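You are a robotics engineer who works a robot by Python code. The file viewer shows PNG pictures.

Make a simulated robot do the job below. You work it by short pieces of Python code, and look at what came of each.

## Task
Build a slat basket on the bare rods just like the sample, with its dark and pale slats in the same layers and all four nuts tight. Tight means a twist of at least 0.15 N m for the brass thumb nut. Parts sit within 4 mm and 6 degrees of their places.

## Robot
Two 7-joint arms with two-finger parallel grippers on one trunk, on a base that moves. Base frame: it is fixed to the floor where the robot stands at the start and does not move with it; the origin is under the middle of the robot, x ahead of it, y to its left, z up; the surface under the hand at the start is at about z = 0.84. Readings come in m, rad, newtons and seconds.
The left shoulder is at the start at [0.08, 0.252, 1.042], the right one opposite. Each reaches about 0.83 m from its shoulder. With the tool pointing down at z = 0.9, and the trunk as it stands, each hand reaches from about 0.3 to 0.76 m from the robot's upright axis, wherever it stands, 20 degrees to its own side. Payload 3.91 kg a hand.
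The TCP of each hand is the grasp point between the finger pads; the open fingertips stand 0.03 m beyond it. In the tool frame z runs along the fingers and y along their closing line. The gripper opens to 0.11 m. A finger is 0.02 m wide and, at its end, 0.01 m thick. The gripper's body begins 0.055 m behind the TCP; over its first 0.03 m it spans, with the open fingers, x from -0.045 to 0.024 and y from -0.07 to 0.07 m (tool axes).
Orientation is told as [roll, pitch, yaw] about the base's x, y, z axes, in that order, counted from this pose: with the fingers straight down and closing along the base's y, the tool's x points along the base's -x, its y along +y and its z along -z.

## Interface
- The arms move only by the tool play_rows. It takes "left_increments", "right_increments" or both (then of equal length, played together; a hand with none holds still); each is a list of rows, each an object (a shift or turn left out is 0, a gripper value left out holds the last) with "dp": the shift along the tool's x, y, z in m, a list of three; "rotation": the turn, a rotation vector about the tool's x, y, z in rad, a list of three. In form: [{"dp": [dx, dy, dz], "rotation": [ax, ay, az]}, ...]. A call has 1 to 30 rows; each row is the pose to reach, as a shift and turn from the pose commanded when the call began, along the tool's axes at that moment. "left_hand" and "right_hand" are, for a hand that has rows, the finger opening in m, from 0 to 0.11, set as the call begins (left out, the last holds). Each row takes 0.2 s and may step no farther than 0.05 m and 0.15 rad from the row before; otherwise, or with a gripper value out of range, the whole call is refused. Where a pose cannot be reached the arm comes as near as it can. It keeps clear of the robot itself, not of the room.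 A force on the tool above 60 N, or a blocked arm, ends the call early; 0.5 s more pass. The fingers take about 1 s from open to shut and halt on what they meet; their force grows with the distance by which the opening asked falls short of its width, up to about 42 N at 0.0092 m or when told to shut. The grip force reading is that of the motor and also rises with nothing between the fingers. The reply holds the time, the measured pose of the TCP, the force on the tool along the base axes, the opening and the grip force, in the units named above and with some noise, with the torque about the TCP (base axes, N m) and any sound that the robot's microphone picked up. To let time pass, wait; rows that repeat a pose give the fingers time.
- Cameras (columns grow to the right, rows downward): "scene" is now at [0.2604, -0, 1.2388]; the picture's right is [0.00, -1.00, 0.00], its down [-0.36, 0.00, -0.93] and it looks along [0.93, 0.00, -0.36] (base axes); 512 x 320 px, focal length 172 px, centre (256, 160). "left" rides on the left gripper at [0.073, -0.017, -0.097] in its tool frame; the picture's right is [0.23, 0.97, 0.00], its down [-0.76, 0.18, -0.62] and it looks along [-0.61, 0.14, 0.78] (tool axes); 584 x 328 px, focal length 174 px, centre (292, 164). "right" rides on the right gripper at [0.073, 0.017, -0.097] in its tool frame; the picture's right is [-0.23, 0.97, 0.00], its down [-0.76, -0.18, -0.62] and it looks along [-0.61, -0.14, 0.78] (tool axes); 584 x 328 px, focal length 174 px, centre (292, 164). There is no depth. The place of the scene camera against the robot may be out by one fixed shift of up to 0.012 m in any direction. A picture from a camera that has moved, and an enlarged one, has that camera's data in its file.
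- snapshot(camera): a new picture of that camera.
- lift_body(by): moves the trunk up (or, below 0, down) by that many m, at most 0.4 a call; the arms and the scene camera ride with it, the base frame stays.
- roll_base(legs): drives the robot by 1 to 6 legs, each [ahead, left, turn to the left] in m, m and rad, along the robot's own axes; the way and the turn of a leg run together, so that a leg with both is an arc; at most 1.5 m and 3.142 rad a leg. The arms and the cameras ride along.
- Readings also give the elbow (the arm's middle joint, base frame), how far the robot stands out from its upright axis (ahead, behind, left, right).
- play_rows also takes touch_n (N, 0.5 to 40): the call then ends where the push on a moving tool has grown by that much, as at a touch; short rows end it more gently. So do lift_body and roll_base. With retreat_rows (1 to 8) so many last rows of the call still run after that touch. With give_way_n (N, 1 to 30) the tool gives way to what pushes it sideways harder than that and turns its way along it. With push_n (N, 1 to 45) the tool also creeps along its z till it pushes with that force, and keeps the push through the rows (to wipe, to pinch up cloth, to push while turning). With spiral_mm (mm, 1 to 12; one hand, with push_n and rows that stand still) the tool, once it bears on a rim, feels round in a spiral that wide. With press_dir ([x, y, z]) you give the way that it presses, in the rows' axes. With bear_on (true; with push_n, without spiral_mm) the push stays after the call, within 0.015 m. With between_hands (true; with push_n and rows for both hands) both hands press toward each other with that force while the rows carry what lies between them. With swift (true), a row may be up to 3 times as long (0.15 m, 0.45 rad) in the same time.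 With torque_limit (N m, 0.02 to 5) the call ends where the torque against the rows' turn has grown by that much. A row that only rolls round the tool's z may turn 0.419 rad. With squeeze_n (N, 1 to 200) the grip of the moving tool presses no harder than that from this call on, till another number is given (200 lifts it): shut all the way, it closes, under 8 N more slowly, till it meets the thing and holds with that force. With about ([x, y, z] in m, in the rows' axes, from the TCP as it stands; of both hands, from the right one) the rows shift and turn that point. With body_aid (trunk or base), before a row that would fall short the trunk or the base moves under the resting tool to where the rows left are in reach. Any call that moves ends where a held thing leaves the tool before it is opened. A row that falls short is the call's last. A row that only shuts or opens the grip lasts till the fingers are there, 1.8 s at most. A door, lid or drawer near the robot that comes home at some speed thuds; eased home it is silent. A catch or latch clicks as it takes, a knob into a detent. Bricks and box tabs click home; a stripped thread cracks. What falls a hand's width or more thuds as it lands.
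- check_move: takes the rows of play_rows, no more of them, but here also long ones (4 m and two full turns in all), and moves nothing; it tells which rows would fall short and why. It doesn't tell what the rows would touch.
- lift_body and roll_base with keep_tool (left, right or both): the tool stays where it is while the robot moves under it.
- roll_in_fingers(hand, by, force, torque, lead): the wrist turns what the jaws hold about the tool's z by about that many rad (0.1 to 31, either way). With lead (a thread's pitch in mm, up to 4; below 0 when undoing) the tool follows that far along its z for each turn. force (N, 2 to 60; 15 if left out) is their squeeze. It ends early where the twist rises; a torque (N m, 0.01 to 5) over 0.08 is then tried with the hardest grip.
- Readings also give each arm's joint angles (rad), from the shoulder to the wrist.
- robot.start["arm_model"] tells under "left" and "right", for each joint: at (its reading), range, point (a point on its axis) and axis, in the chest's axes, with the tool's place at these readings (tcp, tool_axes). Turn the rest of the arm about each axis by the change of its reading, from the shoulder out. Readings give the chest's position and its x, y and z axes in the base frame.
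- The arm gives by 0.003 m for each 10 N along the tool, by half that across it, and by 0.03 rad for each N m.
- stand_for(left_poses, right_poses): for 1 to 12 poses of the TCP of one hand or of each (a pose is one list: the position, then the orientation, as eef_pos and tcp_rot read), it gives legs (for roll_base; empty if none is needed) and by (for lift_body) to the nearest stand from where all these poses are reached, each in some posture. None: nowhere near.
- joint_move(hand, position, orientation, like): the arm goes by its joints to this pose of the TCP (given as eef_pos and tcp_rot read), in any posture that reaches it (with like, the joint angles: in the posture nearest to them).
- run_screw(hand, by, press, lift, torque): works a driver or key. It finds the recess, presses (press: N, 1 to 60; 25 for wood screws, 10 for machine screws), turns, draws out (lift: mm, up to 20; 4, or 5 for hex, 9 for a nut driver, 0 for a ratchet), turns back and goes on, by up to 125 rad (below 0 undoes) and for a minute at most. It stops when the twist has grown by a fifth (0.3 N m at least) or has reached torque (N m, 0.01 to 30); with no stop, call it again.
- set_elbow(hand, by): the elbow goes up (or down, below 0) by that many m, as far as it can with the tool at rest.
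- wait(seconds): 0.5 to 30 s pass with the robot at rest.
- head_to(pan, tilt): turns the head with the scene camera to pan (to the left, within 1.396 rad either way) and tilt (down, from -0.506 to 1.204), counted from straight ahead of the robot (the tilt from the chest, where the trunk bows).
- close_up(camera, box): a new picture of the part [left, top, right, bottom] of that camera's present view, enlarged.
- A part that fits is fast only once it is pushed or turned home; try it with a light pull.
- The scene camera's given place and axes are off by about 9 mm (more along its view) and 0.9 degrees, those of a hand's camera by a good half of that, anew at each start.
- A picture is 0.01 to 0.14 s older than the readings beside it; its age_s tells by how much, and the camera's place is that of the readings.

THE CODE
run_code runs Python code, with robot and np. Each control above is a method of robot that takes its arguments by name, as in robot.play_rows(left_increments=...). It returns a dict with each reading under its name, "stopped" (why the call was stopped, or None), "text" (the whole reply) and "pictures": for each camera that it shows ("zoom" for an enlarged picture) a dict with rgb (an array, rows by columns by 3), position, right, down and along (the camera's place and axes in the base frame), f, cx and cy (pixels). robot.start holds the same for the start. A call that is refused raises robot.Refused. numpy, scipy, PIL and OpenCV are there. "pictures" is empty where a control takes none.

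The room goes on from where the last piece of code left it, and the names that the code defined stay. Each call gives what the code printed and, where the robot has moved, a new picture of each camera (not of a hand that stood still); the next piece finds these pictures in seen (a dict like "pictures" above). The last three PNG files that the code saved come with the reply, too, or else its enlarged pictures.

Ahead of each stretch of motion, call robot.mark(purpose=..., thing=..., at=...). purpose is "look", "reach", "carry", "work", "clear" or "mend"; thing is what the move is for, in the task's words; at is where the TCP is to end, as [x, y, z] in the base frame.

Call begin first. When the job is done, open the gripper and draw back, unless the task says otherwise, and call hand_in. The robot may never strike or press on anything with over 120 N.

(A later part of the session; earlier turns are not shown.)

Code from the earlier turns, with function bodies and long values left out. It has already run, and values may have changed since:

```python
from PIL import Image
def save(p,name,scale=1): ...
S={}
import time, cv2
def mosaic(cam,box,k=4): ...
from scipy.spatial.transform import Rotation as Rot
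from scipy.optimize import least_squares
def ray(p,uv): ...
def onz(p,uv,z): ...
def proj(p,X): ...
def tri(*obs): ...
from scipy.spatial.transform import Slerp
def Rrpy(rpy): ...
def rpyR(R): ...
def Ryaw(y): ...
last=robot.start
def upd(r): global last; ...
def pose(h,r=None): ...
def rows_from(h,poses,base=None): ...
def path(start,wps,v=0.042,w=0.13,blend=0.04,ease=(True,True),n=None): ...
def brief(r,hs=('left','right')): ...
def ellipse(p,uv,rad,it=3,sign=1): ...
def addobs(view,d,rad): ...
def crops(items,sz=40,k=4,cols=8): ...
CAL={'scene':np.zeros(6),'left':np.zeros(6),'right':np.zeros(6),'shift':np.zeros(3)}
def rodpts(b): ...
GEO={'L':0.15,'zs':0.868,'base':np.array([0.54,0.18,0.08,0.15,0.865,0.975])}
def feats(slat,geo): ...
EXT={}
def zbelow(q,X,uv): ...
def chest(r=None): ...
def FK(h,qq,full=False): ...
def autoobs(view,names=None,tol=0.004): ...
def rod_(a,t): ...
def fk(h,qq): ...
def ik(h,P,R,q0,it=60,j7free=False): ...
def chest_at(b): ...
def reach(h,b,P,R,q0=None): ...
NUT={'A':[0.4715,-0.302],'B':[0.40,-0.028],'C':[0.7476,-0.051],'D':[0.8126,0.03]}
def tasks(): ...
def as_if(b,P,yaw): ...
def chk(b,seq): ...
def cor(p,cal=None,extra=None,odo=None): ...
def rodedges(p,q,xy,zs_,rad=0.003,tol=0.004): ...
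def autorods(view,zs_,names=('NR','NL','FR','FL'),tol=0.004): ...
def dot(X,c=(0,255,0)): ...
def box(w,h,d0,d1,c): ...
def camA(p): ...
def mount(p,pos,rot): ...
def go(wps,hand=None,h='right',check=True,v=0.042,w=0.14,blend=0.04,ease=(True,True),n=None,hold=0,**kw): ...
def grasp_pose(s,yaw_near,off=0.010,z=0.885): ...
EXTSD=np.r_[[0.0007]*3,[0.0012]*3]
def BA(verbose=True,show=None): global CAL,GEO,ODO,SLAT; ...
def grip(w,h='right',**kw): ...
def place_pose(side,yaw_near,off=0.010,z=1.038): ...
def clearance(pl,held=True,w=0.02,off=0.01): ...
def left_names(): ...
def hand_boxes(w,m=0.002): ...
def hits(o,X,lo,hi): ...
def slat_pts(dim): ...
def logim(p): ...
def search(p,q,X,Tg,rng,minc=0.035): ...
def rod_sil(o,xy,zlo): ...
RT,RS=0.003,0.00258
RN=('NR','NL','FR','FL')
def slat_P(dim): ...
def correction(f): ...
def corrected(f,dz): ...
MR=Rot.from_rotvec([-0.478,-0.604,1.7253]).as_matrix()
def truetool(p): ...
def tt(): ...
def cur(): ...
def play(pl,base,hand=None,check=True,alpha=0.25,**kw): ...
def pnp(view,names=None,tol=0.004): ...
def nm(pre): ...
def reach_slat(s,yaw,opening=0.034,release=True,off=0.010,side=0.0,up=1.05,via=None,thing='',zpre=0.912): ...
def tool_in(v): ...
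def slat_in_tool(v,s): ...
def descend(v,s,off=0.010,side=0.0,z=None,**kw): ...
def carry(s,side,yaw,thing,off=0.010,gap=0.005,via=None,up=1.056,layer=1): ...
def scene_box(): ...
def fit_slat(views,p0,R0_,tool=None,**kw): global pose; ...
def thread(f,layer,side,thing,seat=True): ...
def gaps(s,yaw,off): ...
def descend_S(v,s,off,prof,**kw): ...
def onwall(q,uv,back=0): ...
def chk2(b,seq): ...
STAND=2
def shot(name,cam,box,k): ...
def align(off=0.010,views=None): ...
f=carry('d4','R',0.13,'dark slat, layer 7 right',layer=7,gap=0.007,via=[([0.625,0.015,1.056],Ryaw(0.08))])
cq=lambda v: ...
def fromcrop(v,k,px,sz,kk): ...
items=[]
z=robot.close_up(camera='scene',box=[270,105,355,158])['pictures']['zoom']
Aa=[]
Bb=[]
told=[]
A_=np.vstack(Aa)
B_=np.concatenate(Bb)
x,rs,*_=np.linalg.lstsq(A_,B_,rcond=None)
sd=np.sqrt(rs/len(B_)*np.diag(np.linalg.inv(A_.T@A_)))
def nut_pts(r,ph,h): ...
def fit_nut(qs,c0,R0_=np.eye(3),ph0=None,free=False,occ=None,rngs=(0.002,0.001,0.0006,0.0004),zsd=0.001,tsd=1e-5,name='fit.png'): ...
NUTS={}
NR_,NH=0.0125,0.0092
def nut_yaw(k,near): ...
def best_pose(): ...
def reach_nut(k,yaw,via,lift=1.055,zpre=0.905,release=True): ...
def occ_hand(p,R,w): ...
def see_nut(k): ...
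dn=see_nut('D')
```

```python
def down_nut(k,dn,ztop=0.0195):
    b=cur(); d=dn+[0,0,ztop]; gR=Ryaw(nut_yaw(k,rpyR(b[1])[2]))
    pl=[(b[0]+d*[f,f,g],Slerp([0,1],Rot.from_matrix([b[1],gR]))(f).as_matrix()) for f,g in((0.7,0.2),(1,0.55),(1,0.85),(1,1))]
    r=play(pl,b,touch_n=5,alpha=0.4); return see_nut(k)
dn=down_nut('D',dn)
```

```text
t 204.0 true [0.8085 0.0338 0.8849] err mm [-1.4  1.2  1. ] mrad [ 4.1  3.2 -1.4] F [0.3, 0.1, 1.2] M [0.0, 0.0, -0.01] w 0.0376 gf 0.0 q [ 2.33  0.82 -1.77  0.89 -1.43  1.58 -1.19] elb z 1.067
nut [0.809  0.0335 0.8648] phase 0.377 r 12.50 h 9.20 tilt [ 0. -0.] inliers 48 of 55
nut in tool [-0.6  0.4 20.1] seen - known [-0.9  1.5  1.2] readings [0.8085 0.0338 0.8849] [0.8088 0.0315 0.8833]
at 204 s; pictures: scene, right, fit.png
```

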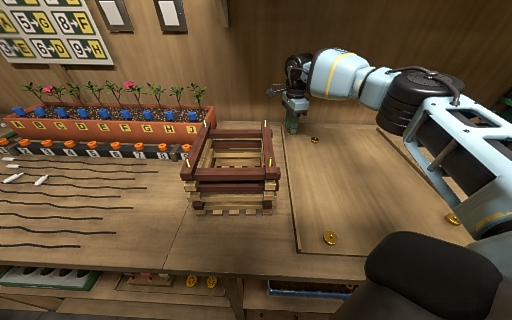

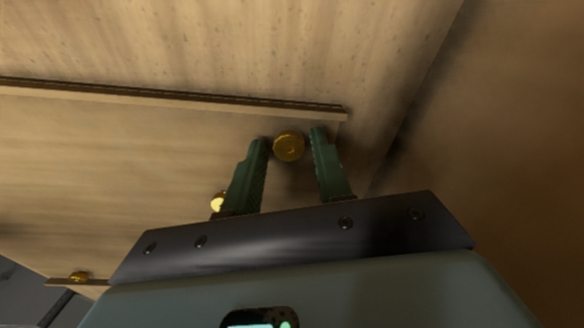

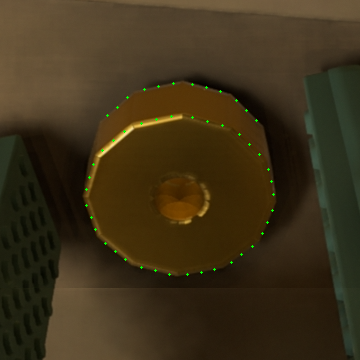

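```python
def carry_nut(k,rod,yaw,via,gap=0.006,up=1.05):
    b=cur(); tip=rodpts(GEO['base'])[rod+'t']; pR=Ryaw(yaw); pp=tip+[0,0,gap+0.033]
    wps=[(np.r_[b[0][:2],0.965],b[1])]+via+[(np.r_[pp[:2],up],pR),(pp,pR)]
    pl=path(b,wps,w=0.14,v=0.045); c=clearance([b]+pl,held=False,w=0.025); print('clear',c); assert c[:-3].min()>=10
    robot.mark(purpose='carry',thing='brass thumb nut',at=np.round(tip+[0,0,0.032],3).tolist())
    r=play([b]+pl,b,hand=0.0); assert 0.021<r['right_gripper_width']<0.027
    NUT.pop(k,None); return r
ONROD={}
def align_nut(rod,views=None,c0=None):
    if views: a,b=views
    else:
        a,b=nm('R'),nm('S'); shot(a,'right',[0,55,584,218],6); shot(b,'scene',[165,105,335,211],6)
    EXT[a]=np.zeros(6); EXT[b]=np.zeros(6); views=[a,b]; p,R=tool_in(a); w=last['right_gripper_width']; occ=occ_hand(p,R,w)
    yaw=rpyR(R)[2]; cT=p+R@[0,0,0.02]
    # start: the nut in the hand camera alone, then try heights against the head camera
    c1,_,ph,_=fit_nut([(S[a],cq(a))],cT,ph0=yaw%(np.pi/6),occ=occ,zsd=0.0007,rngs=(0.002,0.001,0.0006,0.0004)); b0=GEO['base'].copy(); t=np.arange(20)*np.pi/10; C=np.c_[np.cos(t),np.sin(t),0*t]; CT=np.c_[-np.sin(t),np.cos(t),0*t]
    def un(x):
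        bb=b0.copy(); bb[:3]+=x[4:7]; return c1+x[:3],ph+x[3],bb,[cor(S[v],extra=x[7+6*i:13+6*i]) for i,v in enumerate(views)]
    def rodX(o,tip):
        zs_=tip[2]-np.arange(0.002,0.0135,0.0015); d=tip[:2]-o[:2]; D=np.linalg.norm(d); d=d/D; s=np.array([-d[1],d[0]]); kk=min(RT/D,0.99)
        Y=np.vstack([np.c_[np.tile(tip[:2]+sg*RT*np.sqrt(1-kk*kk)*s-RT*kk*d,(len(zs_),1)),zs_] for sg in(-1,1)]); Tg=np.tile([0,0,1.],(len(Y),1))
        a0=np.arctan2(d[1],d[0])+np.linspace(-0.9,0.9,5); Cc=np.c_[np.cos(a0),np.sin(a0),0*a0]
        steep=(o[2]-tip[2])/D>1.0
        return np.vstack([Y,tip+(RT*Cc-[0,0,0.0009] if steep else 0.0021*Cc)]),np.vstack([Tg,np.c_[-Cc[:,1],Cc[:,0],0*a0]])
    best=None
    for dz in(0,-0.0012,0.0012):
      x=np.zeros(19); x[2]=dz; x[9]=dz
      for rng in(0.0018,0.0012,0.0008,0.0005,0.0004):
        c,phi,bb,qs=un(x); P,Tg,N1,N2=nut_pts(NR_,phi,NH); X=c+P; RP=rodpts(bb); ob=[]
        for v,q in zip(views,qs):
            o=q['position']; dv=o-X; dv/=np.linalg.norm(dv,axis=1)[:,None]; k1=(N1*dv).sum(1); k2=(N2*dv).sum(1)
            m,n,ok=search(S[v],q,X,Tg,rng); ok&=(np.maximum(k1,k2)>0.1)&~occ(o,X); rods=[]
            for nn in RN:
                if nn in ONROD: continue
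                Y,T2=rodX(o,RP[nn+'t']); m2,n2,ok2=search(S[v],q,Y,T2,rng); ok2&=~occ(o,Y)
                for zz in np.linspace(-0.0095,0,4):
                    tt_=(c[2]+zz-o[2])/(Y[:,2]-o[2]); ok2&=np.linalg.norm((o+tt_[:,None]*(Y-o)-c)[:,:2],axis=1)>0.0137
                ok2[:16]&=np.roll(ok2[:16],8); rods.append((nn,m2,n2,ok2))
            ob.append((m,n,ok,np.where(np.minimum(k1,k2)>0,2.0,1.0),rods))
        def res(x,rep=False):
            c,phi,bb,qs=un(x); X=c+nut_pts(NR_,phi,NH)[0]; RP=rodpts(bb); o=[]
            for i,(v,q,(m,n,ok,wt,rods)) in enumerate(zip(views,qs,ob)):
                pm=q['f']/((X[ok]-q['position'])@q['along']); e=((proj(q,X[ok])-m[ok])*n[ok]).sum(1); o.append(e/np.hypot(0.4,0.00012*pm)/wt[ok]); msg='%s nut n%d %.2f;'%(v,ok.sum(),np.median(np.abs(e)) if len(e) else 0)
                for nn,m2,n2,ok2 in rods:
                    if ok2.any():
                        Y=rodX(q['position'],RP[nn+'t'])[0][ok2]; pm=q['f']/((Y-q['position'])@q['along']); e=((proj(q,Y)-m2[ok2])*n2[ok2]).sum(1); o.append(e/np.hypot(0.45,0.00015*pm)); msg+=' %s n%d %.2f'%(nn,ok2.sum(),np.median(np.abs(e)))
                o.append(x[7+6*i:13+6*i]/(EXTSD*[1.4,1.4,1.4,1,1,1] if i==0 else EXTSD*0.6))
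                if rep: print(msg,'ext',np.round(x[7+6*i:13+6*i]*1000,1))
            ct=R.T@(c-p-x[7:10]); return np.r_[np.concatenate(o),x[3]/0.05,x[4:7]/[0.001,0.001,0.007],(ct-[0,0,0.02])/[0.001,0.0003,0.001]]
        so=least_squares(res,x,loss='cauchy',f_scale=1.2,x_scale=1e-3,max_nfev=20); x=so.x
      sc=(np.abs(so.fun)<1.2).sum()
      if best is None or sc>best[0]: best=(sc,x,ob,so)
    _,x,ob,so=best; res(x,True)
    err=lambda x:un(x)[0]-[0,0,0.013]-rodpts(un(x)[2])[rod+'t']
    e=err(x); J=np.array([(err(x+1e-6*np.eye(19)[i])-e)/1e-6 for i in range(19)]).T; sd=np.sqrt(np.diag(J@np.linalg.pinv(so.jac.T@so.jac)@J.T))
    c,phi,bb,qs=un(x); ct=R.T@(c-p-x[7:10])
    print('nut bottom - tip mm',np.round(e*1000,2),'sd',np.round(sd*1000,2),'nut in tool',np.round(ct*1000,2),'base moved',np.round(x[4:7]*1000,2),'tool rpy',rpyR(R))
    ims=[]; X=c+nut_pts(NR_,phi,NH)[0]; RP=rodpts(bb)
    for v,q,(m,n,ok,wt,rods) in zip(views,qs,ob):
        cc=c-[0,0,0.016]; sz=int(0.06*q['f']/((cc-q['position'])@q['along'])); uv=proj(q,cc); x0,y0=int(uv[0])-sz//2,int(uv[1])-sz//2
        im=np.array(Image.fromarray(S[v]['rgb']).crop((x0,y0,x0+sz,y0+sz)).resize((480,480),Image.BICUBIC))
        for u in proj(q,X[ok]): cv2.circle(im,tuple(((u-[x0,y0])*480/sz).astype(int)),1,(0,255,0),-1)
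        for nn,m2,n2,ok2 in rods:
            for u in proj(q,rodX(q['position'],RP[nn+'t'])[0][ok2]): cv2.circle(im,tuple(((u-[x0,y0])*480/sz).astype(int)),1,(0,160,255),-1)
        ims.append(im)
    Image.fromarray(np.hstack(ims)).save('fit.png')
    return dict(e=e,ct=ct,b=bb,views=views,R=R)
r=carry_nut('D','FL',0.95,[([0.69,0.14,1.04],Ryaw(-0.1))])
g=align_nut('FL')
```

```text
clear [145. 145. 134. 132. 127. 120. 115. 107.  92.  79.  67.  59.  55.  55.  54.  38.  24.  21.  21.  18.   9.]
t 209.1 true [0.5937 0.2676 1.0325] err mm [-0.4 -0.5 -3.3] mrad [-2.6  1.7 -0.6] F [0.5, -0.8, 0.0] M [-0.04, -0.01, -0.01] w 0.0233 gf 42.1 q [ 2.5   0.38 -1.56  1.09 -1.35  1.83 -2.65] elb z 1.1395
nut [0.5944 0.2683 1.0116] phase 0.093 r 12.50 h 9.20 tilt [-0.  0.] inliers 37 of 40
R52 nut n34 0.50; ext [ 0.3 -0.9  0.9  0.2 -0.1  0.1]
S53 nut n22 0.38; NR n21 0.18 NL n21 0.40 FR n21 0.31 FL n16 0.28 ext [-0.   0.1  0.2  0.1  0.   0.1]
nut bottom - tip mm [ 0.78 -1.02  2.75] sd [1.12 0.54 0.57] nut in tool [-1.07 -0.17 20.86] base moved [-0.08  0.24  1.03] tool rpy [-0.0002  0.0031  0.9494]
at 209 s; pictures: scene, right, fit.png
```

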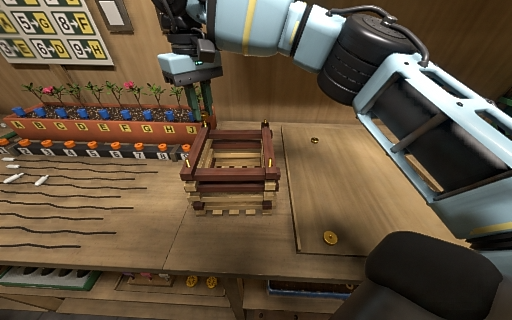

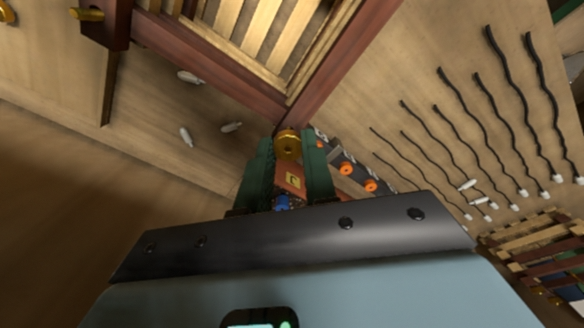

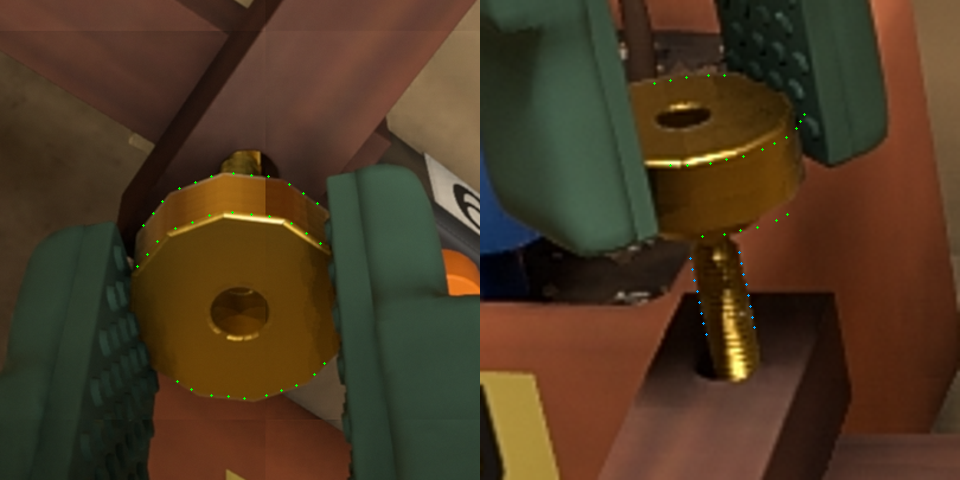

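```python
def align_nut(rod,views=None,starts=None):
    if views: a,b=views
    else:
        a,b=nm('R'),nm('S'); shot(a,'right',[0,0,584,218],6); shot(b,'scene',[165,105,335,211],6)
    EXT[a]=np.zeros(6); EXT[b]=np.zeros(6); views=[a,b]; p,R=tool_in(a); w=last['right_gripper_width']; occ=occ_hand(p,R,w)
    yaw=rpyR(R)[2]; cT=p+R@[0,0,0.02]
    c1,_,ph,_=fit_nut([(S[a],cq(a))],cT,ph0=yaw%(np.pi/6),occ=occ,zsd=0.0007,rngs=(0.002,0.001,0.0006,0.0004)); b0=GEO['base'].copy()
    t=np.arange(16)*np.pi/8; C=np.c_[np.cos(t),np.sin(t),0*t]; CT=np.c_[-np.sin(t),np.cos(t),0*t]; up=np.tile([0,0,1.],(16,1))
    def model(phi):
        P,Tg,N1,N2=nut_pts(NR_,phi,NH)
        a_=phi+np.pi/12+np.arange(12)*np.pi/6; rc=NR_/np.cos(np.pi/12); V=[];N3=[];N4=[]
        for z in(-0.003,-0.005,-0.007):
            V.append(np.c_[rc*np.cos(a_),rc*np.sin(a_),0*a_+z]); N3.append(np.c_[np.cos(a_-np.pi/12),np.sin(a_-np.pi/12),0*a_]); N4.append(np.c_[np.cos(a_+np.pi/12),np.sin(a_+np.pi/12),0*a_])
        K=np.r_[np.zeros(len(P)),np.ones(16),2*np.ones(36)]
        return np.vstack([P,RH*C]+V),np.vstack([Tg,CT,np.tile([0,0,1.],(36,1))]),np.vstack([N1,up]+N3),np.vstack([N2,up]+N4),K
    def un(x):
        bb=b0.copy(); bb[:3]+=x[4:7]; return c1+x[:3],ph+x[3],bb,[cor(S[v],extra=x[7+6*i:13+6*i]) for i,v in enumerate(views)]
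    def rodX(o,tip):
        zs_=tip[2]-np.arange(0.002,0.0171,0.0015); d=tip[:2]-o[:2]; D=np.linalg.norm(d); d=d/D; s=np.array([-d[1],d[0]]); kk=min(RT/D,0.99)
        Y=np.vstack([np.c_[np.tile(tip[:2]+sg*RT*np.sqrt(1-kk*kk)*s-RT*kk*d,(len(zs_),1)),zs_] for sg in(-1,1)]); Tg=np.tile([0,0,1.],(len(Y),1))
        a0=np.arctan2(d[1],d[0])+np.linspace(-0.9,0.9,5); Cc=np.c_[np.cos(a0),np.sin(a0),0*a0]
        steep=(o[2]-tip[2])/D>1.0
        return np.vstack([Y,tip+(RT*Cc-[0,0,0.0009] if steep else 0.0021*Cc)]),np.vstack([Tg,np.c_[-Cc[:,1],Cc[:,0],0*a0]])
    # starts: shift the nut (with the hand camera) across the head camera's view, scored by its edges there
    qs_=cq(b); sc=[]; P,Tg,N1,N2,K=model(ph); dv=c1-qs_['position']; lat=np.cross(dv,[0,0,1]); lat/=np.linalg.norm(lat)
    def vis(o,X,N1,N2,K):
        dv=o-X; dv/=np.linalg.norm(dv,axis=1)[:,None]; k1=(N1*dv).sum(1); k2=(N2*dv).sum(1)
        return (np.maximum(k1,k2)>0.1)&((K<2)|(np.minimum(k1,k2)<0)),np.where((np.minimum(k1,k2)>0)&(K!=1),2.0,1.0)
    L=logim(S[b])
    for u in np.arange(-0.004,0.0041,0.0004):
        for dz in np.arange(-0.0032,0.0033,0.0004):
            d=u*lat+[0,0,dz]; X=c1+d+P; ok=vis(qs_['position'],X,N1,N2,K)[0]&~occ(qs_['position']-d,X-d)
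            U=proj(qs_,X[ok]); tt_=proj(qs_,X[ok]+1e-4*Tg[ok])-U; n=np.c_[-tt_[:,1],tt_[:,0]]; n/=np.linalg.norm(n,axis=1)[:,None]
            s_=lambda Z:cv2.remap(L,(Z[:,0:1]-0.5).astype(np.float32),(Z[:,1:2]-0.5).astype(np.float32),cv2.INTER_LINEAR)[:,0]
            sc.append((np.minimum(np.linalg.norm(s_(U+1.2*n)-s_(U-1.2*n),axis=1),0.5).mean(),u,dz))
    sc.sort(reverse=True); print('starts',np.round(sc[:3],4).tolist()); d0=sc[0][1]*lat+[0,0,sc[0][2]]
    x=np.zeros(19); x[:3]=d0; x[7:10]=d0
    for rng in(0.0012,0.001,0.0008,0.0005,0.0004):
        c,phi,bb,qs=un(x); P,Tg,N1,N2,K=model(phi); X=c+P; RP=rodpts(bb); ob=[]; occ=occ_hand(p+x[7:10],R,w)
        for i,(v,q) in enumerate(zip(views,qs)):
            o=q['position']; m,n,ok=search(S[v],q,X,Tg,min(rng,0.0007)); vv,wt=vis(o,X,N1,N2,K); ok&=vv&~occ(o,X); rods=[]
            for nn in RN:
                if nn in ONROD: continue
                Y,T2=rodX(o,RP[nn+'t']); m2,n2,ok2=search(S[v],q,Y,T2,rng*(2 if i==0 else 1)); ok2&=~occ(o,Y)
                for zz in np.linspace(-0.0092,0,4):
                    tt_=(c[2]+zz-o[2])/(Y[:,2]-o[2]); ok2&=np.linalg.norm((o+tt_[:,None]*(Y-o)-c)[:,:2],axis=1)>0.0132
                ok2[:22]&=np.roll(ok2[:22],11); rods.append((nn,m2,n2,ok2))
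            ob.append((m,n,ok,wt,rods))
        def res(x,rep=False):
            c,phi,bb,qs=un(x); X=c+model(phi)[0]; RP=rodpts(bb); o=[]
            for i,(v,q,(m,n,ok,wt,rods)) in enumerate(zip(views,qs,ob)):
                pm=q['f']/((X[ok]-q['position'])@q['along']); e=((proj(q,X[ok])-m[ok])*n[ok]).sum(1); o.append(e/np.hypot(0.4,0.00012*pm)/wt[ok]); msg='%s nut n%d %.2f;'%(v,ok.sum(),np.median(np.abs(e)) if len(e) else 0)
                for nn,m2,n2,ok2 in rods:
                    if ok2.any():
                        Y=rodX(q['position'],RP[nn+'t'])[0][ok2]; pm=q['f']/((Y-q['position'])@q['along']); e=((proj(q,Y)-m2[ok2])*n2[ok2]).sum(1); o.append(e/np.hypot(0.45,0.00015*pm)); msg+=' %s n%d %.2f'%(nn,ok2.sum(),np.median(np.abs(e)))
                o.append(x[7+6*i:13+6*i]/(EXTSD*[1.4,1.4,1.4,1,1,1] if i==0 else EXTSD*0.6))
                if rep: print(msg,'ext',np.round(x[7+6*i:13+6*i]*1000,1))
            ct=R.T@(c-p-x[7:10]); return np.r_[np.concatenate(o),x[3]/0.05,x[4:7]/[0.001,0.001,0.007],(ct-[0,0,0.02])/[0.001,0.0003,0.001]]
        so=least_squares(res,x,loss='cauchy',f_scale=1.2,x_scale=1e-3,max_nfev=20); x=so.x
    res(x,True)
    err=lambda x:un(x)[0]-[0,0,0.013]-rodpts(un(x)[2])[rod+'t']
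    e=err(x); J=np.array([(err(x+1e-6*np.eye(19)[i])-e)/1e-6 for i in range(19)]).T; sd=np.sqrt(np.diag(J@np.linalg.pinv(so.jac.T@so.jac)@J.T))
    c,phi,bb,qs=un(x); ct=R.T@(c-p-x[7:10])
    print('nut bottom - tip mm',np.round(e*1000,2),'sd',np.round(sd*1000,2),'nut in tool',np.round(ct*1000,2),'base moved',np.round(x[4:7]*1000,2),'tool rpy',rpyR(R))
    ims=[]; X=c+model(phi)[0]; RP=rodpts(bb)
    for i,cc in((0,c-[0,0,0.016]),(1,c-[0,0,0.016])):
        v,q,(m,n,ok,wt,rods)=views[i],qs[i],ob[i]
        sz=int(0.055*q['f']/((cc-q['position'])@q['along'])); uv=proj(q,cc); x0,y0=int(uv[0])-sz//2,int(uv[1])-sz//2
        im=np.array(Image.fromarray(S[v]['rgb']).crop((x0,y0,x0+sz,y0+sz)).resize((480,480),Image.BICUBIC))
        for u in proj(q,X[ok]): cv2.circle(im,tuple(((u-[x0,y0])*480/sz).astype(int)),1,(0,255,0),-1)
        for nn,m2,n2,ok2 in rods:
            for u in proj(q,rodX(q['position'],RP[nn+'t'])[0][ok2]): cv2.circle(im,tuple(((u-[x0,y0])*480/sz).astype(int)),1,(0,160,255),-1)
        ims.append(im)
    Image.fromarray(np.hstack(ims)).save('fit.png')
    return dict(e=e,ct=ct,b=bb,views=views,R=R,qs=qs)
RH=0.0033
g=align_nut('FL')
```

```text
nut [0.5945 0.2683 1.0116] phase 0.090 r 12.50 h 9.20 tilt [-0.  0.] inliers 37 of 40
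starts [[0.4365, -0.0008, 0.0016], [0.4334, -0.0004, 0.0016], [0.4131, -0.0012, 0.0012]]
R54 nut n52 0.67; FR n27 0.36 ext [-0.8  0.4  1.5  0.3 -0.1  0.1]
S55 nut n43 0.22; NR n27 0.20 NL n27 0.41 FR n27 0.24 FL n27 0.25 ext [ 0.1 -0.1  0.2 -0.2  0.2 -0.1]
nut bottom - tip mm [-0.59  0.49  3.76] sd [0.26 0.13 0.18] nut in tool [-0.93 -0.11 20.41] base moved [ 0.04 -0.02  0.83] tool rpy [-0.0002  0.0031  0.9494]
at 209 s; pictures: fit.png
```

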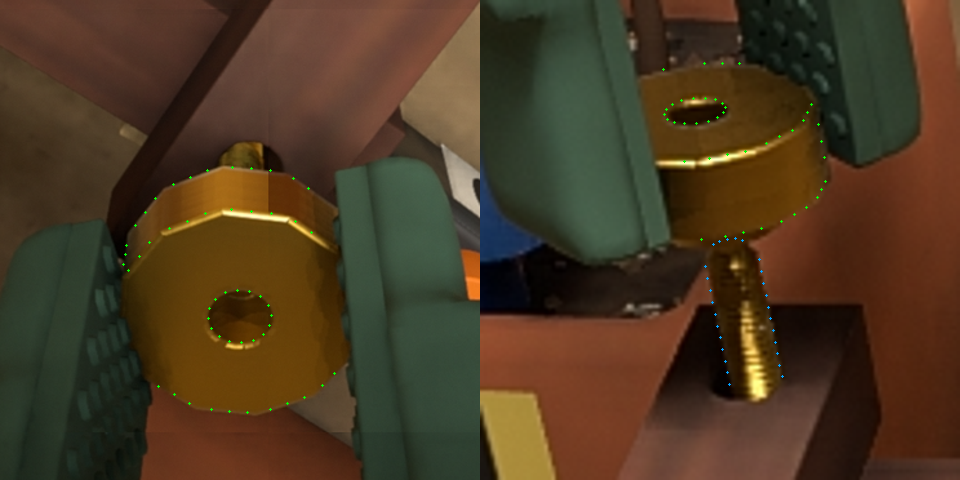

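```python
def set_nut(g,rod):
    b=cur(); e=g['e']; p1=b[0]-[e[0],e[1],0]; gap=e[2]
    robot.mark(purpose='work',thing='brass thumb nut onto the rod',at=np.round(p1-[0,0,gap+0.016],3).tolist())
    r=play([(p1-[0,0,z],b[1]) for z in(0.25*gap,0.6*gap,gap,gap+0.0012,gap+0.0024,gap+0.0035)],b,touch_n=3.5,alpha=0.1)
    print('went %.1f gap %.1f'%((b[0][2]-cur()[0][2])*1000,gap*1000)); return r
def peek(rod,name='a.png'):
    tip=rodpts(GEO['base'])[rod+'t']; p=robot.snapshot(camera='scene')['pictures']['scene']; q=cor(dict(p,cam='scene',head=last['robot x, y, heading'][2],stand=STAND)); u=proj(q,tip)
    z=robot.close_up(camera='scene',box=[u[0]-42.67,u[1]-28,u[0]+42.67,u[1]+25.33])['pictures']['zoom']; save(z,name,2); return z
r=set_nut(g,'FL'); z=peek('FL')
```

```text
t 210.6 true [0.5944 0.2676 1.0278] err mm [0.2 0.5 2.6] mrad [-2.2  3.7 -2.4] F [-1.2, -1.2, 0.8] M [-0.02, 0.09, 0.01] w 0.0232 gf 42.0 q [ 2.49  0.38 -1.56  1.09 -1.35  1.83 -2.65] elb z 1.1347
went 4.7 gap 3.8
at 211 s; pictures: scene, right, a.png
```

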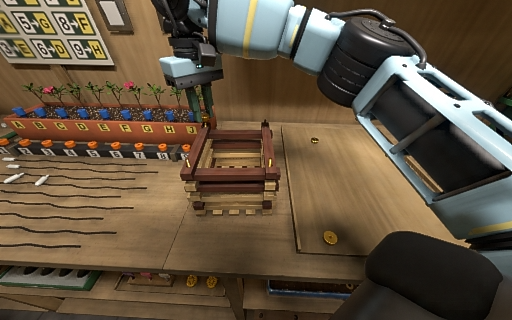

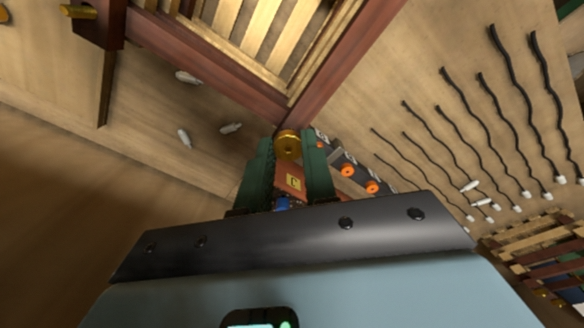

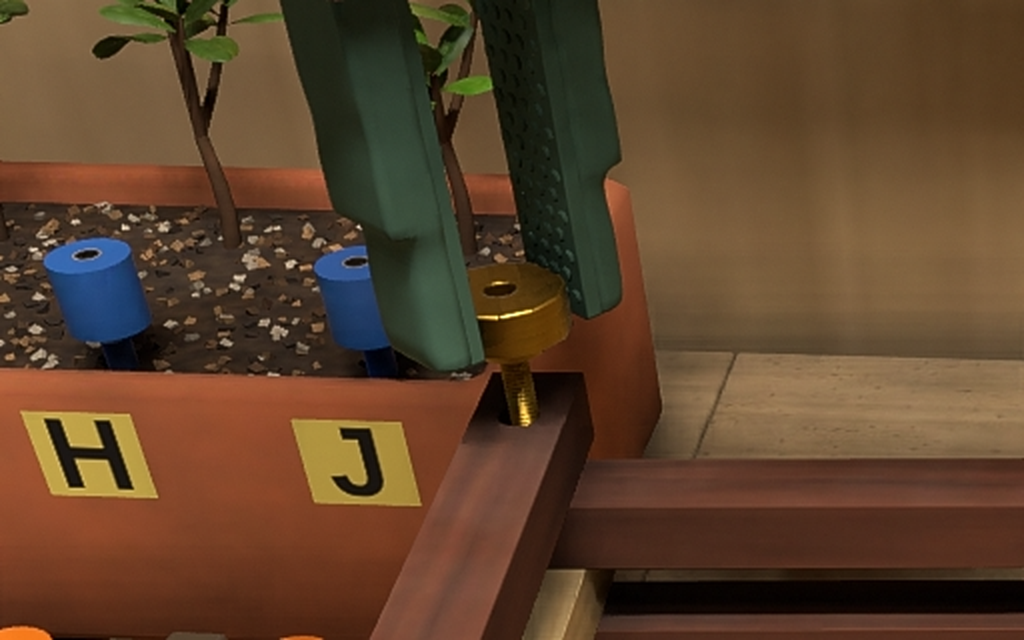

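```python
g=align_nut('FL')
```

```text
nut [0.5953 0.2683 1.0068] phase 0.076 r 12.50 h 9.20 tilt [-0.  0.] inliers 33 of 39
starts [[0.434, -0.0004, 0.0004], [0.4128, 0.0, 0.0004], [0.4001, -0.0008, 0.0004]]
R56 nut n52 0.77; FR n27 0.54 ext [ 0.4  0.2 -0.  -0.  -0.3  0.5]
S57 nut n40 0.46; NR n27 0.27 NL n27 0.40 FR n27 0.21 FL n18 0.19 ext [-0.1 -0.   0.2  0.1 -0.3 -0.1]
nut bottom - tip mm [ 1.17  0.31 -2.52] sd [0.29 0.15 0.2 ] nut in tool [-0.96 -0.14 20.54] base moved [ 0.14 -0.01  0.71] tool rpy [0.0017 0.0047 0.9474]
at 211 s; pictures: fit.png
```

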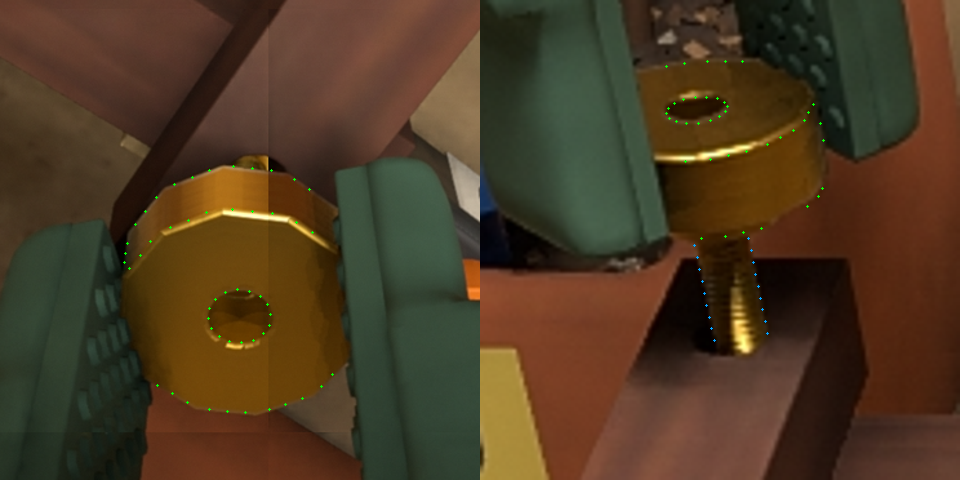

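```python
def spin_rows(total,step=0.40,lead=0.0):
    n=int(np.ceil(abs(total)/step))+2; sp=np.ones(n); sp[0]=0.4; sp[-1]=0.3; sp[-2]=0.7; a=np.cumsum(sp); a=a/a[-1]*total
    return [{'dp':[0,0,lead*x/(2*np.pi)],'rotation':[0,0,float(x)]} for x in a]
tot=2.75-last['right_joint angles'][6]; rows=spin_rows(tot); print(tot,len(rows),robot.check_move(right_increments=rows)['text'])
z0=best_pose()[0][2]
r=upd(robot.play_rows(right_increments=rows,push_n=4,torque_limit=0.15)); brief(r,('right',)); print(z0,best_pose()[0]); z=peek('FL')
```

```text
5.399 16 every row is in reach
t 214.8 stopped: None
  right pos [0.5961, 0.2658, 1.0173] rot [-0.004, 0.003, 1.827] F [3.0, -0.6, 3.9] M [-0.09, 0.02, 0.04] w 0.0232 gf 41.5 q [2.608, 0.384, -1.829, 1.127, -1.168, 1.674, 2.724]
  | right joints allow a turn about the tool's z of: [0.349, -5.76]
  chest [0.0587, 0.0388, 1.0441] base [0.0071, -0.0074, 0.698]
1.027806445873821 [0.5951 0.2669 1.0172]
at 215 s; pictures: scene, right, a.png
```

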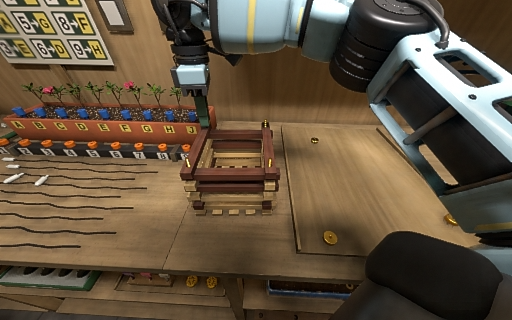

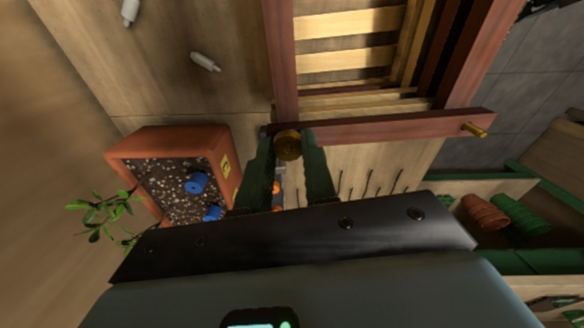

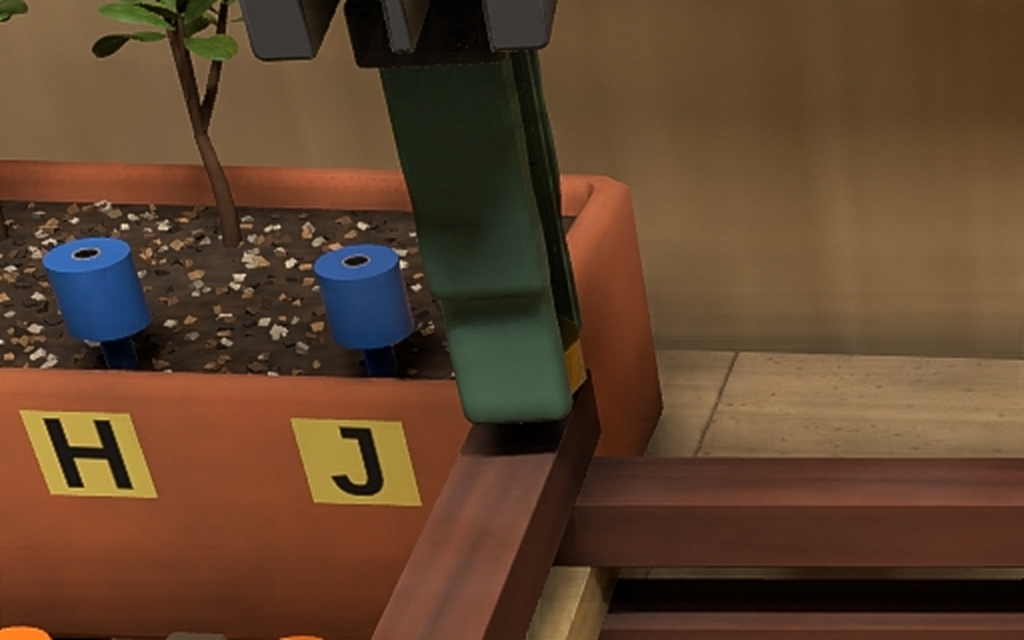

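```python
v=nm('R'); shot(v,'right',[243,100,340,180],6); EXT[v]=np.zeros(6); p,R=tool_in(v)
c1,_,ph,_=fit_nut([(S[v],cq(v))],p+R@[-0.001,0,0.0205],ph0=rpyR(R)[2]%(np.pi/6),occ=occ_hand(p,R,0.0232),zsd=0.002); print(R.T@(c1-p),c1,rodpts(GEO['base'])['FLt'])
save(S[v],'b.png',2)
```

```text
nut [0.5952 0.2672 0.9972] phase 0.404 r 12.50 h 9.20 tilt [-0.  0.] inliers 40 of 40
[-0.0004 -0.0001  0.0199] [0.5952 0.2672 0.9972] [0.5941 0.2681 0.9968]
at 215 s; pictures: fit.png, b.png
```

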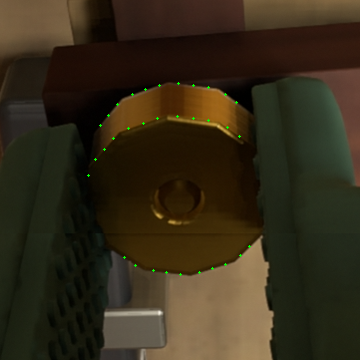

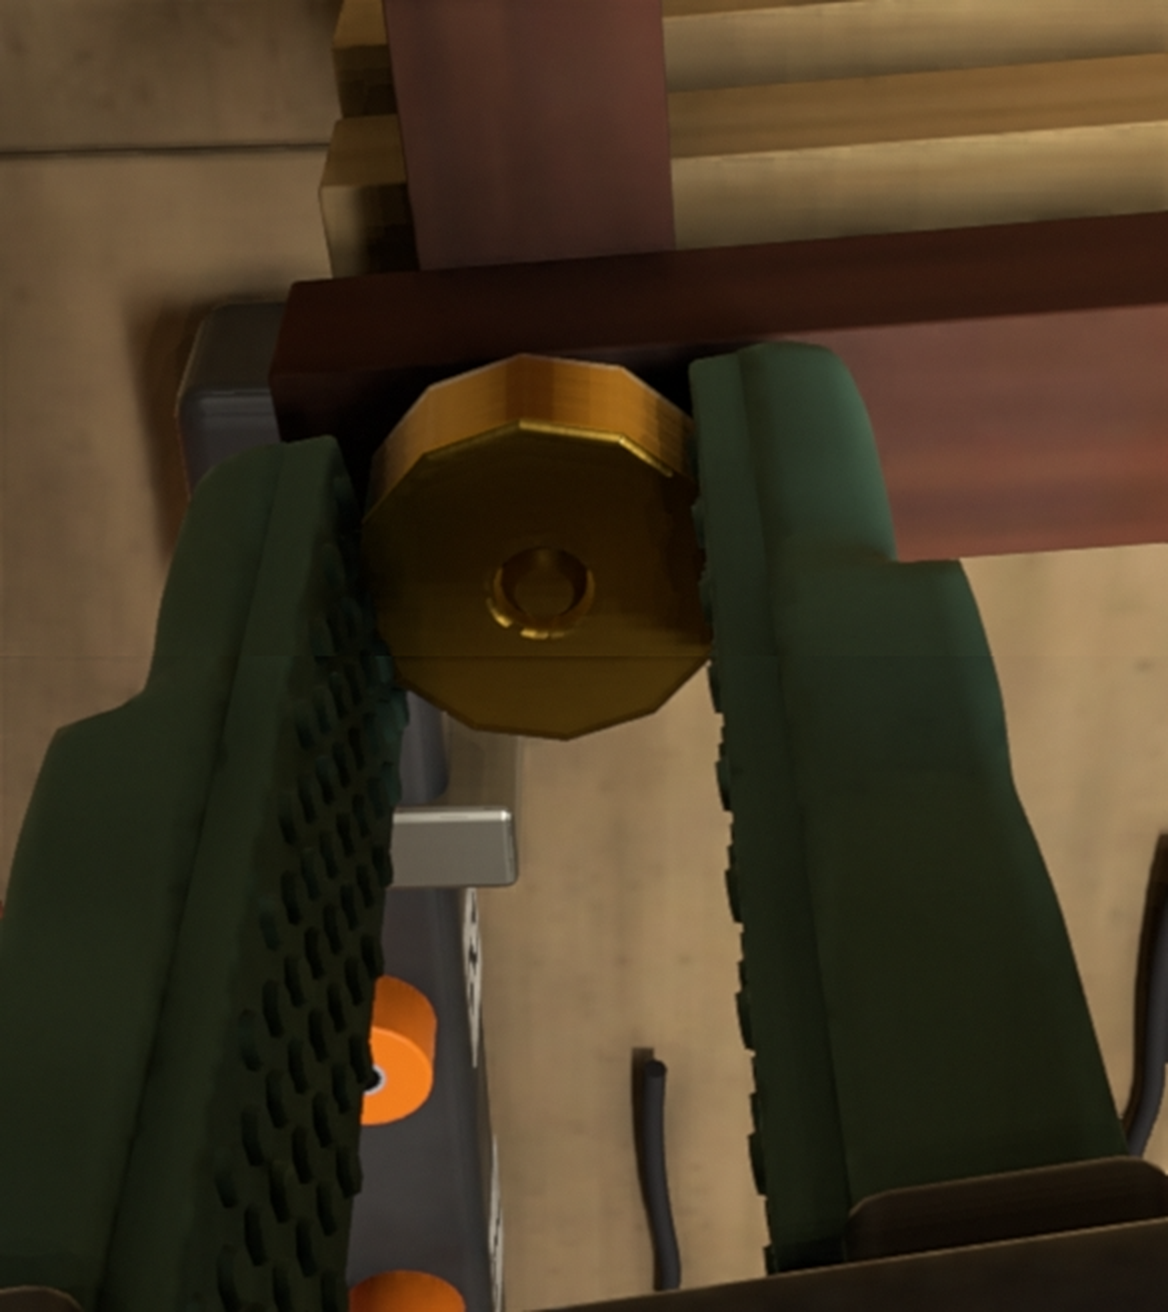

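```python
robot.mark(purpose='work',thing='tighten brass thumb nut',at=[0.595,0.267,1.014])
r=upd(robot.roll_in_fingers(hand='right',by=28,lead=1.0,torque=0.25,force=15)); brief(r,('right',)); print([k for k in r if k not in robot.start])
z=peek('FL'); z=robot.close_up(camera='right',box=[243,110,340,165])['pictures']['zoom']; save(z,'b.png',2)
```

```text
t 279.6 stopped: None
  right pos [0.5977, 0.2652, 1.0129] rot [0.01, -0.006, 1.818] F [0.3, -0.8, -0.8] M [0.01, 0.01, 0.01] w 0.0363 gf 0.0 q [2.327, 0.384, -1.295, 1.121, -1.564, 1.937, 2.784]
  | fingers rolled: 18.85
  | strokes: 7
  chest [0.0587, 0.039, 1.0441] base [0.0071, -0.0074, 0.698]
['left_mean force', 'right_mean force', 'fingers rolled', 'strokes']
at 280 s; pictures: scene, right, a.png, b.png
```

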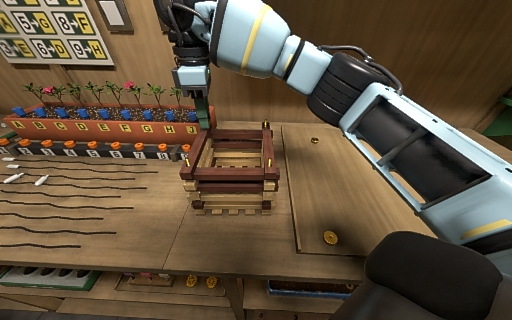

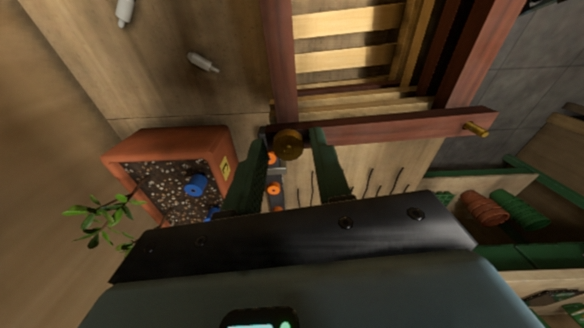

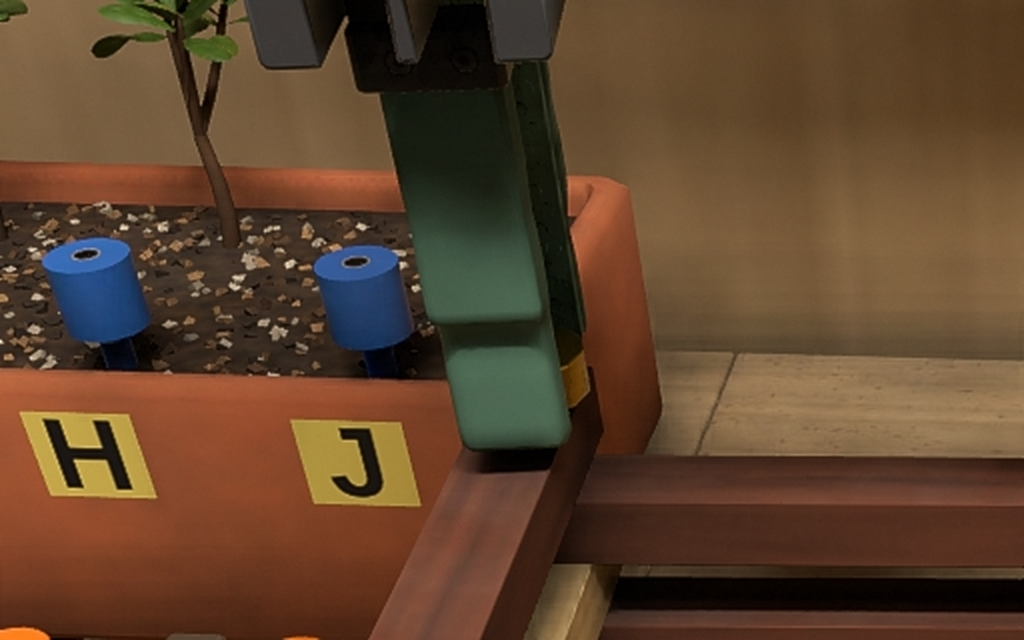

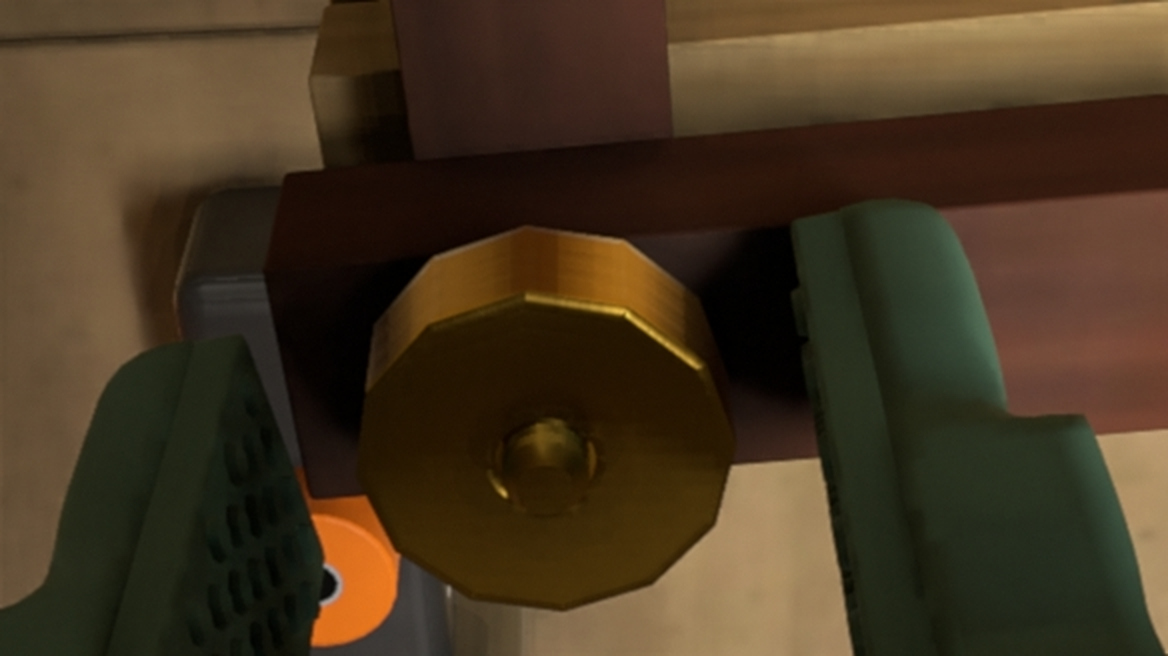

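```python
print(r['text'][-300:])
r=upd(robot.roll_in_fingers(hand='right',by=9,lead=1.0,torque=0.25,force=15)); brief(r,('right',)); print(r['text'][-300:])
z=robot.close_up(camera='right',box=[243,110,340,165])['pictures']['zoom']; save(z,'b.png')
```

```text
, up): [-0.293, 0.221]
robot x, y, heading: [0.0071, -0.0074, 0.698]
stands out: [0.685, 0.317, 0.61, 0.427]
chest position: [0.0587, 0.039, 1.0441]
chest axes: [[0.635, 0.5334, -0.5587], [-0.6432, 0.7657, 0.0], [0.4278, 0.3594, 0.8294]]
head pan, tilt: [-0.602, 0.7]
fingers rolled: 18.85
strokes: 7
t 321.4 stopped: the twist at the wrist rose to the torque asked for
  right pos [0.5973, 0.2659, 1.0116] rot [-0.001, -0.008, -2.998] F [-1.0, -0.5, -0.1] M [-0.01, -0.02, 0.01] w 0.0373 gf 0.0 q [2.306, 0.377, -1.255, 1.121, -1.602, 1.96, 1.318]
  | fingers rolled: 5.655
  | strokes: 5
  | stopped: the twist at the wrist rose to the torque asked for
  chest [0.0587, 0.039, 1.0441] base [0.0071, -0.0074, 0.698]
 0.698]
stands out: [0.702, 0.317, 0.61, 0.426]
chest position: [0.0587, 0.039, 1.0441]
chest axes: [[0.635, 0.5334, -0.5587], [-0.6432, 0.7657, 0.0], [0.4278, 0.3594, 0.8294]]
head pan, tilt: [-0.602, 0.7]
fingers rolled: 5.655
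strokes: 5
stopped: the twist at the wrist rose to the torque asked for
at 321 s; pictures: scene, right, b.png
```

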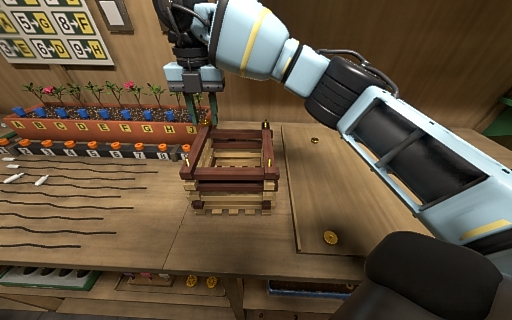

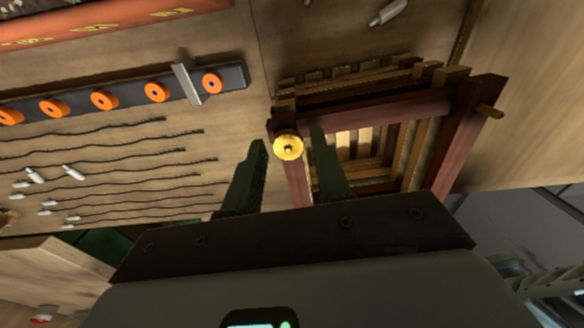

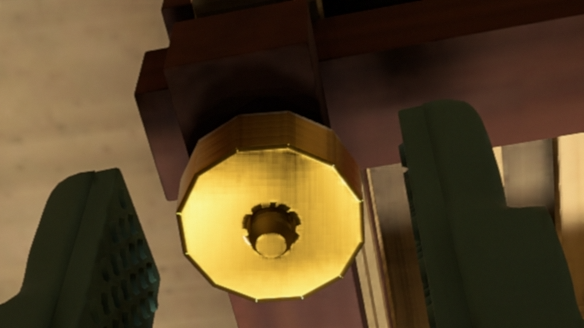

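```python
def fit_base(view=None,rngs=(0.008,0.004,0.002,0.001,0.0006),draw=True):
    """basket pose from the free rod tips and the floor slats' ends in the head camera"""
    if view is None:
        view=nm('S'); shot(view,'scene',[150,100,320,260],6)
    EXT[view]=np.zeros(6); q=cq(view); b0=GEO['base'].copy(); x=np.zeros(3); o=q['position']
    def pts(b):
        RP=rodpts(b); P=[];Tg=[]
        for nn in RN:
            if nn in ONROD: continue
            tip=RP[nn+'t']; zs_=tip[2]-np.arange(0.002,0.0135,0.0015); d=tip[:2]-o[:2]; d/=np.linalg.norm(d); s=np.array([-d[1],d[0]])
            for sg in(-1,1): P+=[np.r_[tip[:2]+sg*RT*s,z] for z in zs_]; Tg+=[[0,0,1.]]*len(zs_)
            for a in np.arctan2(d[1],d[0])+np.linspace(-0.9,0.9,5): P.append(tip+0.0021*np.array([np.cos(a),np.sin(a),0])); Tg.append([-np.sin(a),np.cos(a),0])
        ex=np.array([np.cos(b[2]),np.sin(b[2]),0]); ey=np.array([-ex[1],ex[0],0]); c=np.r_[b[:2],0]
        for k in range(5):
            yc=(k-2)*0.0375
            for f in(-0.006,-0.002,0.002,0.006):
                for z in(0.8448,0.8528): P.append(c-0.095*ex+(yc+f)*ey+[0,0,z]); Tg.append(ey)
            for sg in(-1,1):
                for z in(0.847,0.849,0.851): P.append(c-0.095*ex+(yc+sg*0.01)*ey+[0,0,z]); Tg.append([0,0,1.])
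        return np.array(P),np.array(Tg,float)
    L=logim(S[view]); best=None
    def score(x):
        X,Tg=pts(b0+np.r_[x,0,0,0]); U=proj(q,X); t=proj(q,X+1e-4*Tg)-U; n=np.c_[-t[:,1],t[:,0]]; n/=np.linalg.norm(n,axis=1)[:,None]
        s_=lambda Z:cv2.remap(L,(Z[:,0:1]-0.5).astype(np.float32),(Z[:,1:2]-0.5).astype(np.float32),cv2.INTER_LINEAR)[:,0]
        return np.minimum(np.linalg.norm(s_(U+2*n)-s_(U-2*n),axis=1),0.7).mean()
    from scipy.optimize import differential_evolution
    x=differential_evolution(lambda x:-score(x),[(-0.015,0.015),(-0.015,0.015),(-0.12,0.12)],seed=0,popsize=25,maxiter=50,tol=1e-4,polish=False,x0=np.zeros(3)).x
    for rng in(0.001,0.0007,0.0005):
        X,Tg=pts(b0+np.r_[x,0,0,0]); m,n,ok=search(S[view],q,X,Tg,rng)
        so=least_squares(lambda x:((proj(q,pts(b0+np.r_[x,0,0,0])[0][ok])-m[ok])*n[ok]).sum(1)/0.6,x,loss='cauchy',x_scale=1e-3); x=so.x
    print('basket moved',np.round(x*1000,1),'inliers',(np.abs(so.fun)<1.5).sum(),'of',len(X)); GEO['base'][:3]=b0[:3]+x; print(GEO['base'])
    im=S[view]['rgb'].copy()
    for u in proj(q,pts(GEO['base'])[0]): cv2.circle(im,tuple(np.round(u-0.5).astype(int)),1,(0,255,0),-1)
    U=proj(q,pts(GEO['base'])[0]); x0,y0=np.maximum(U.min(0).astype(int)-110,0); x1,y1=U.max(0).astype(int)+90
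    Image.fromarray(im[y0:y1,x0:x1]).save('fit.png'); return view
ONROD['FL']=True
vb=fit_base(); z=peek('FL')
```

```text
basket moved [  0.6   0.2 -16.9] inliers 90 of 133
[0.53   0.1843 0.1118 0.15   0.8688 0.9968]
at 321 s; pictures: fit.png, a.png
```

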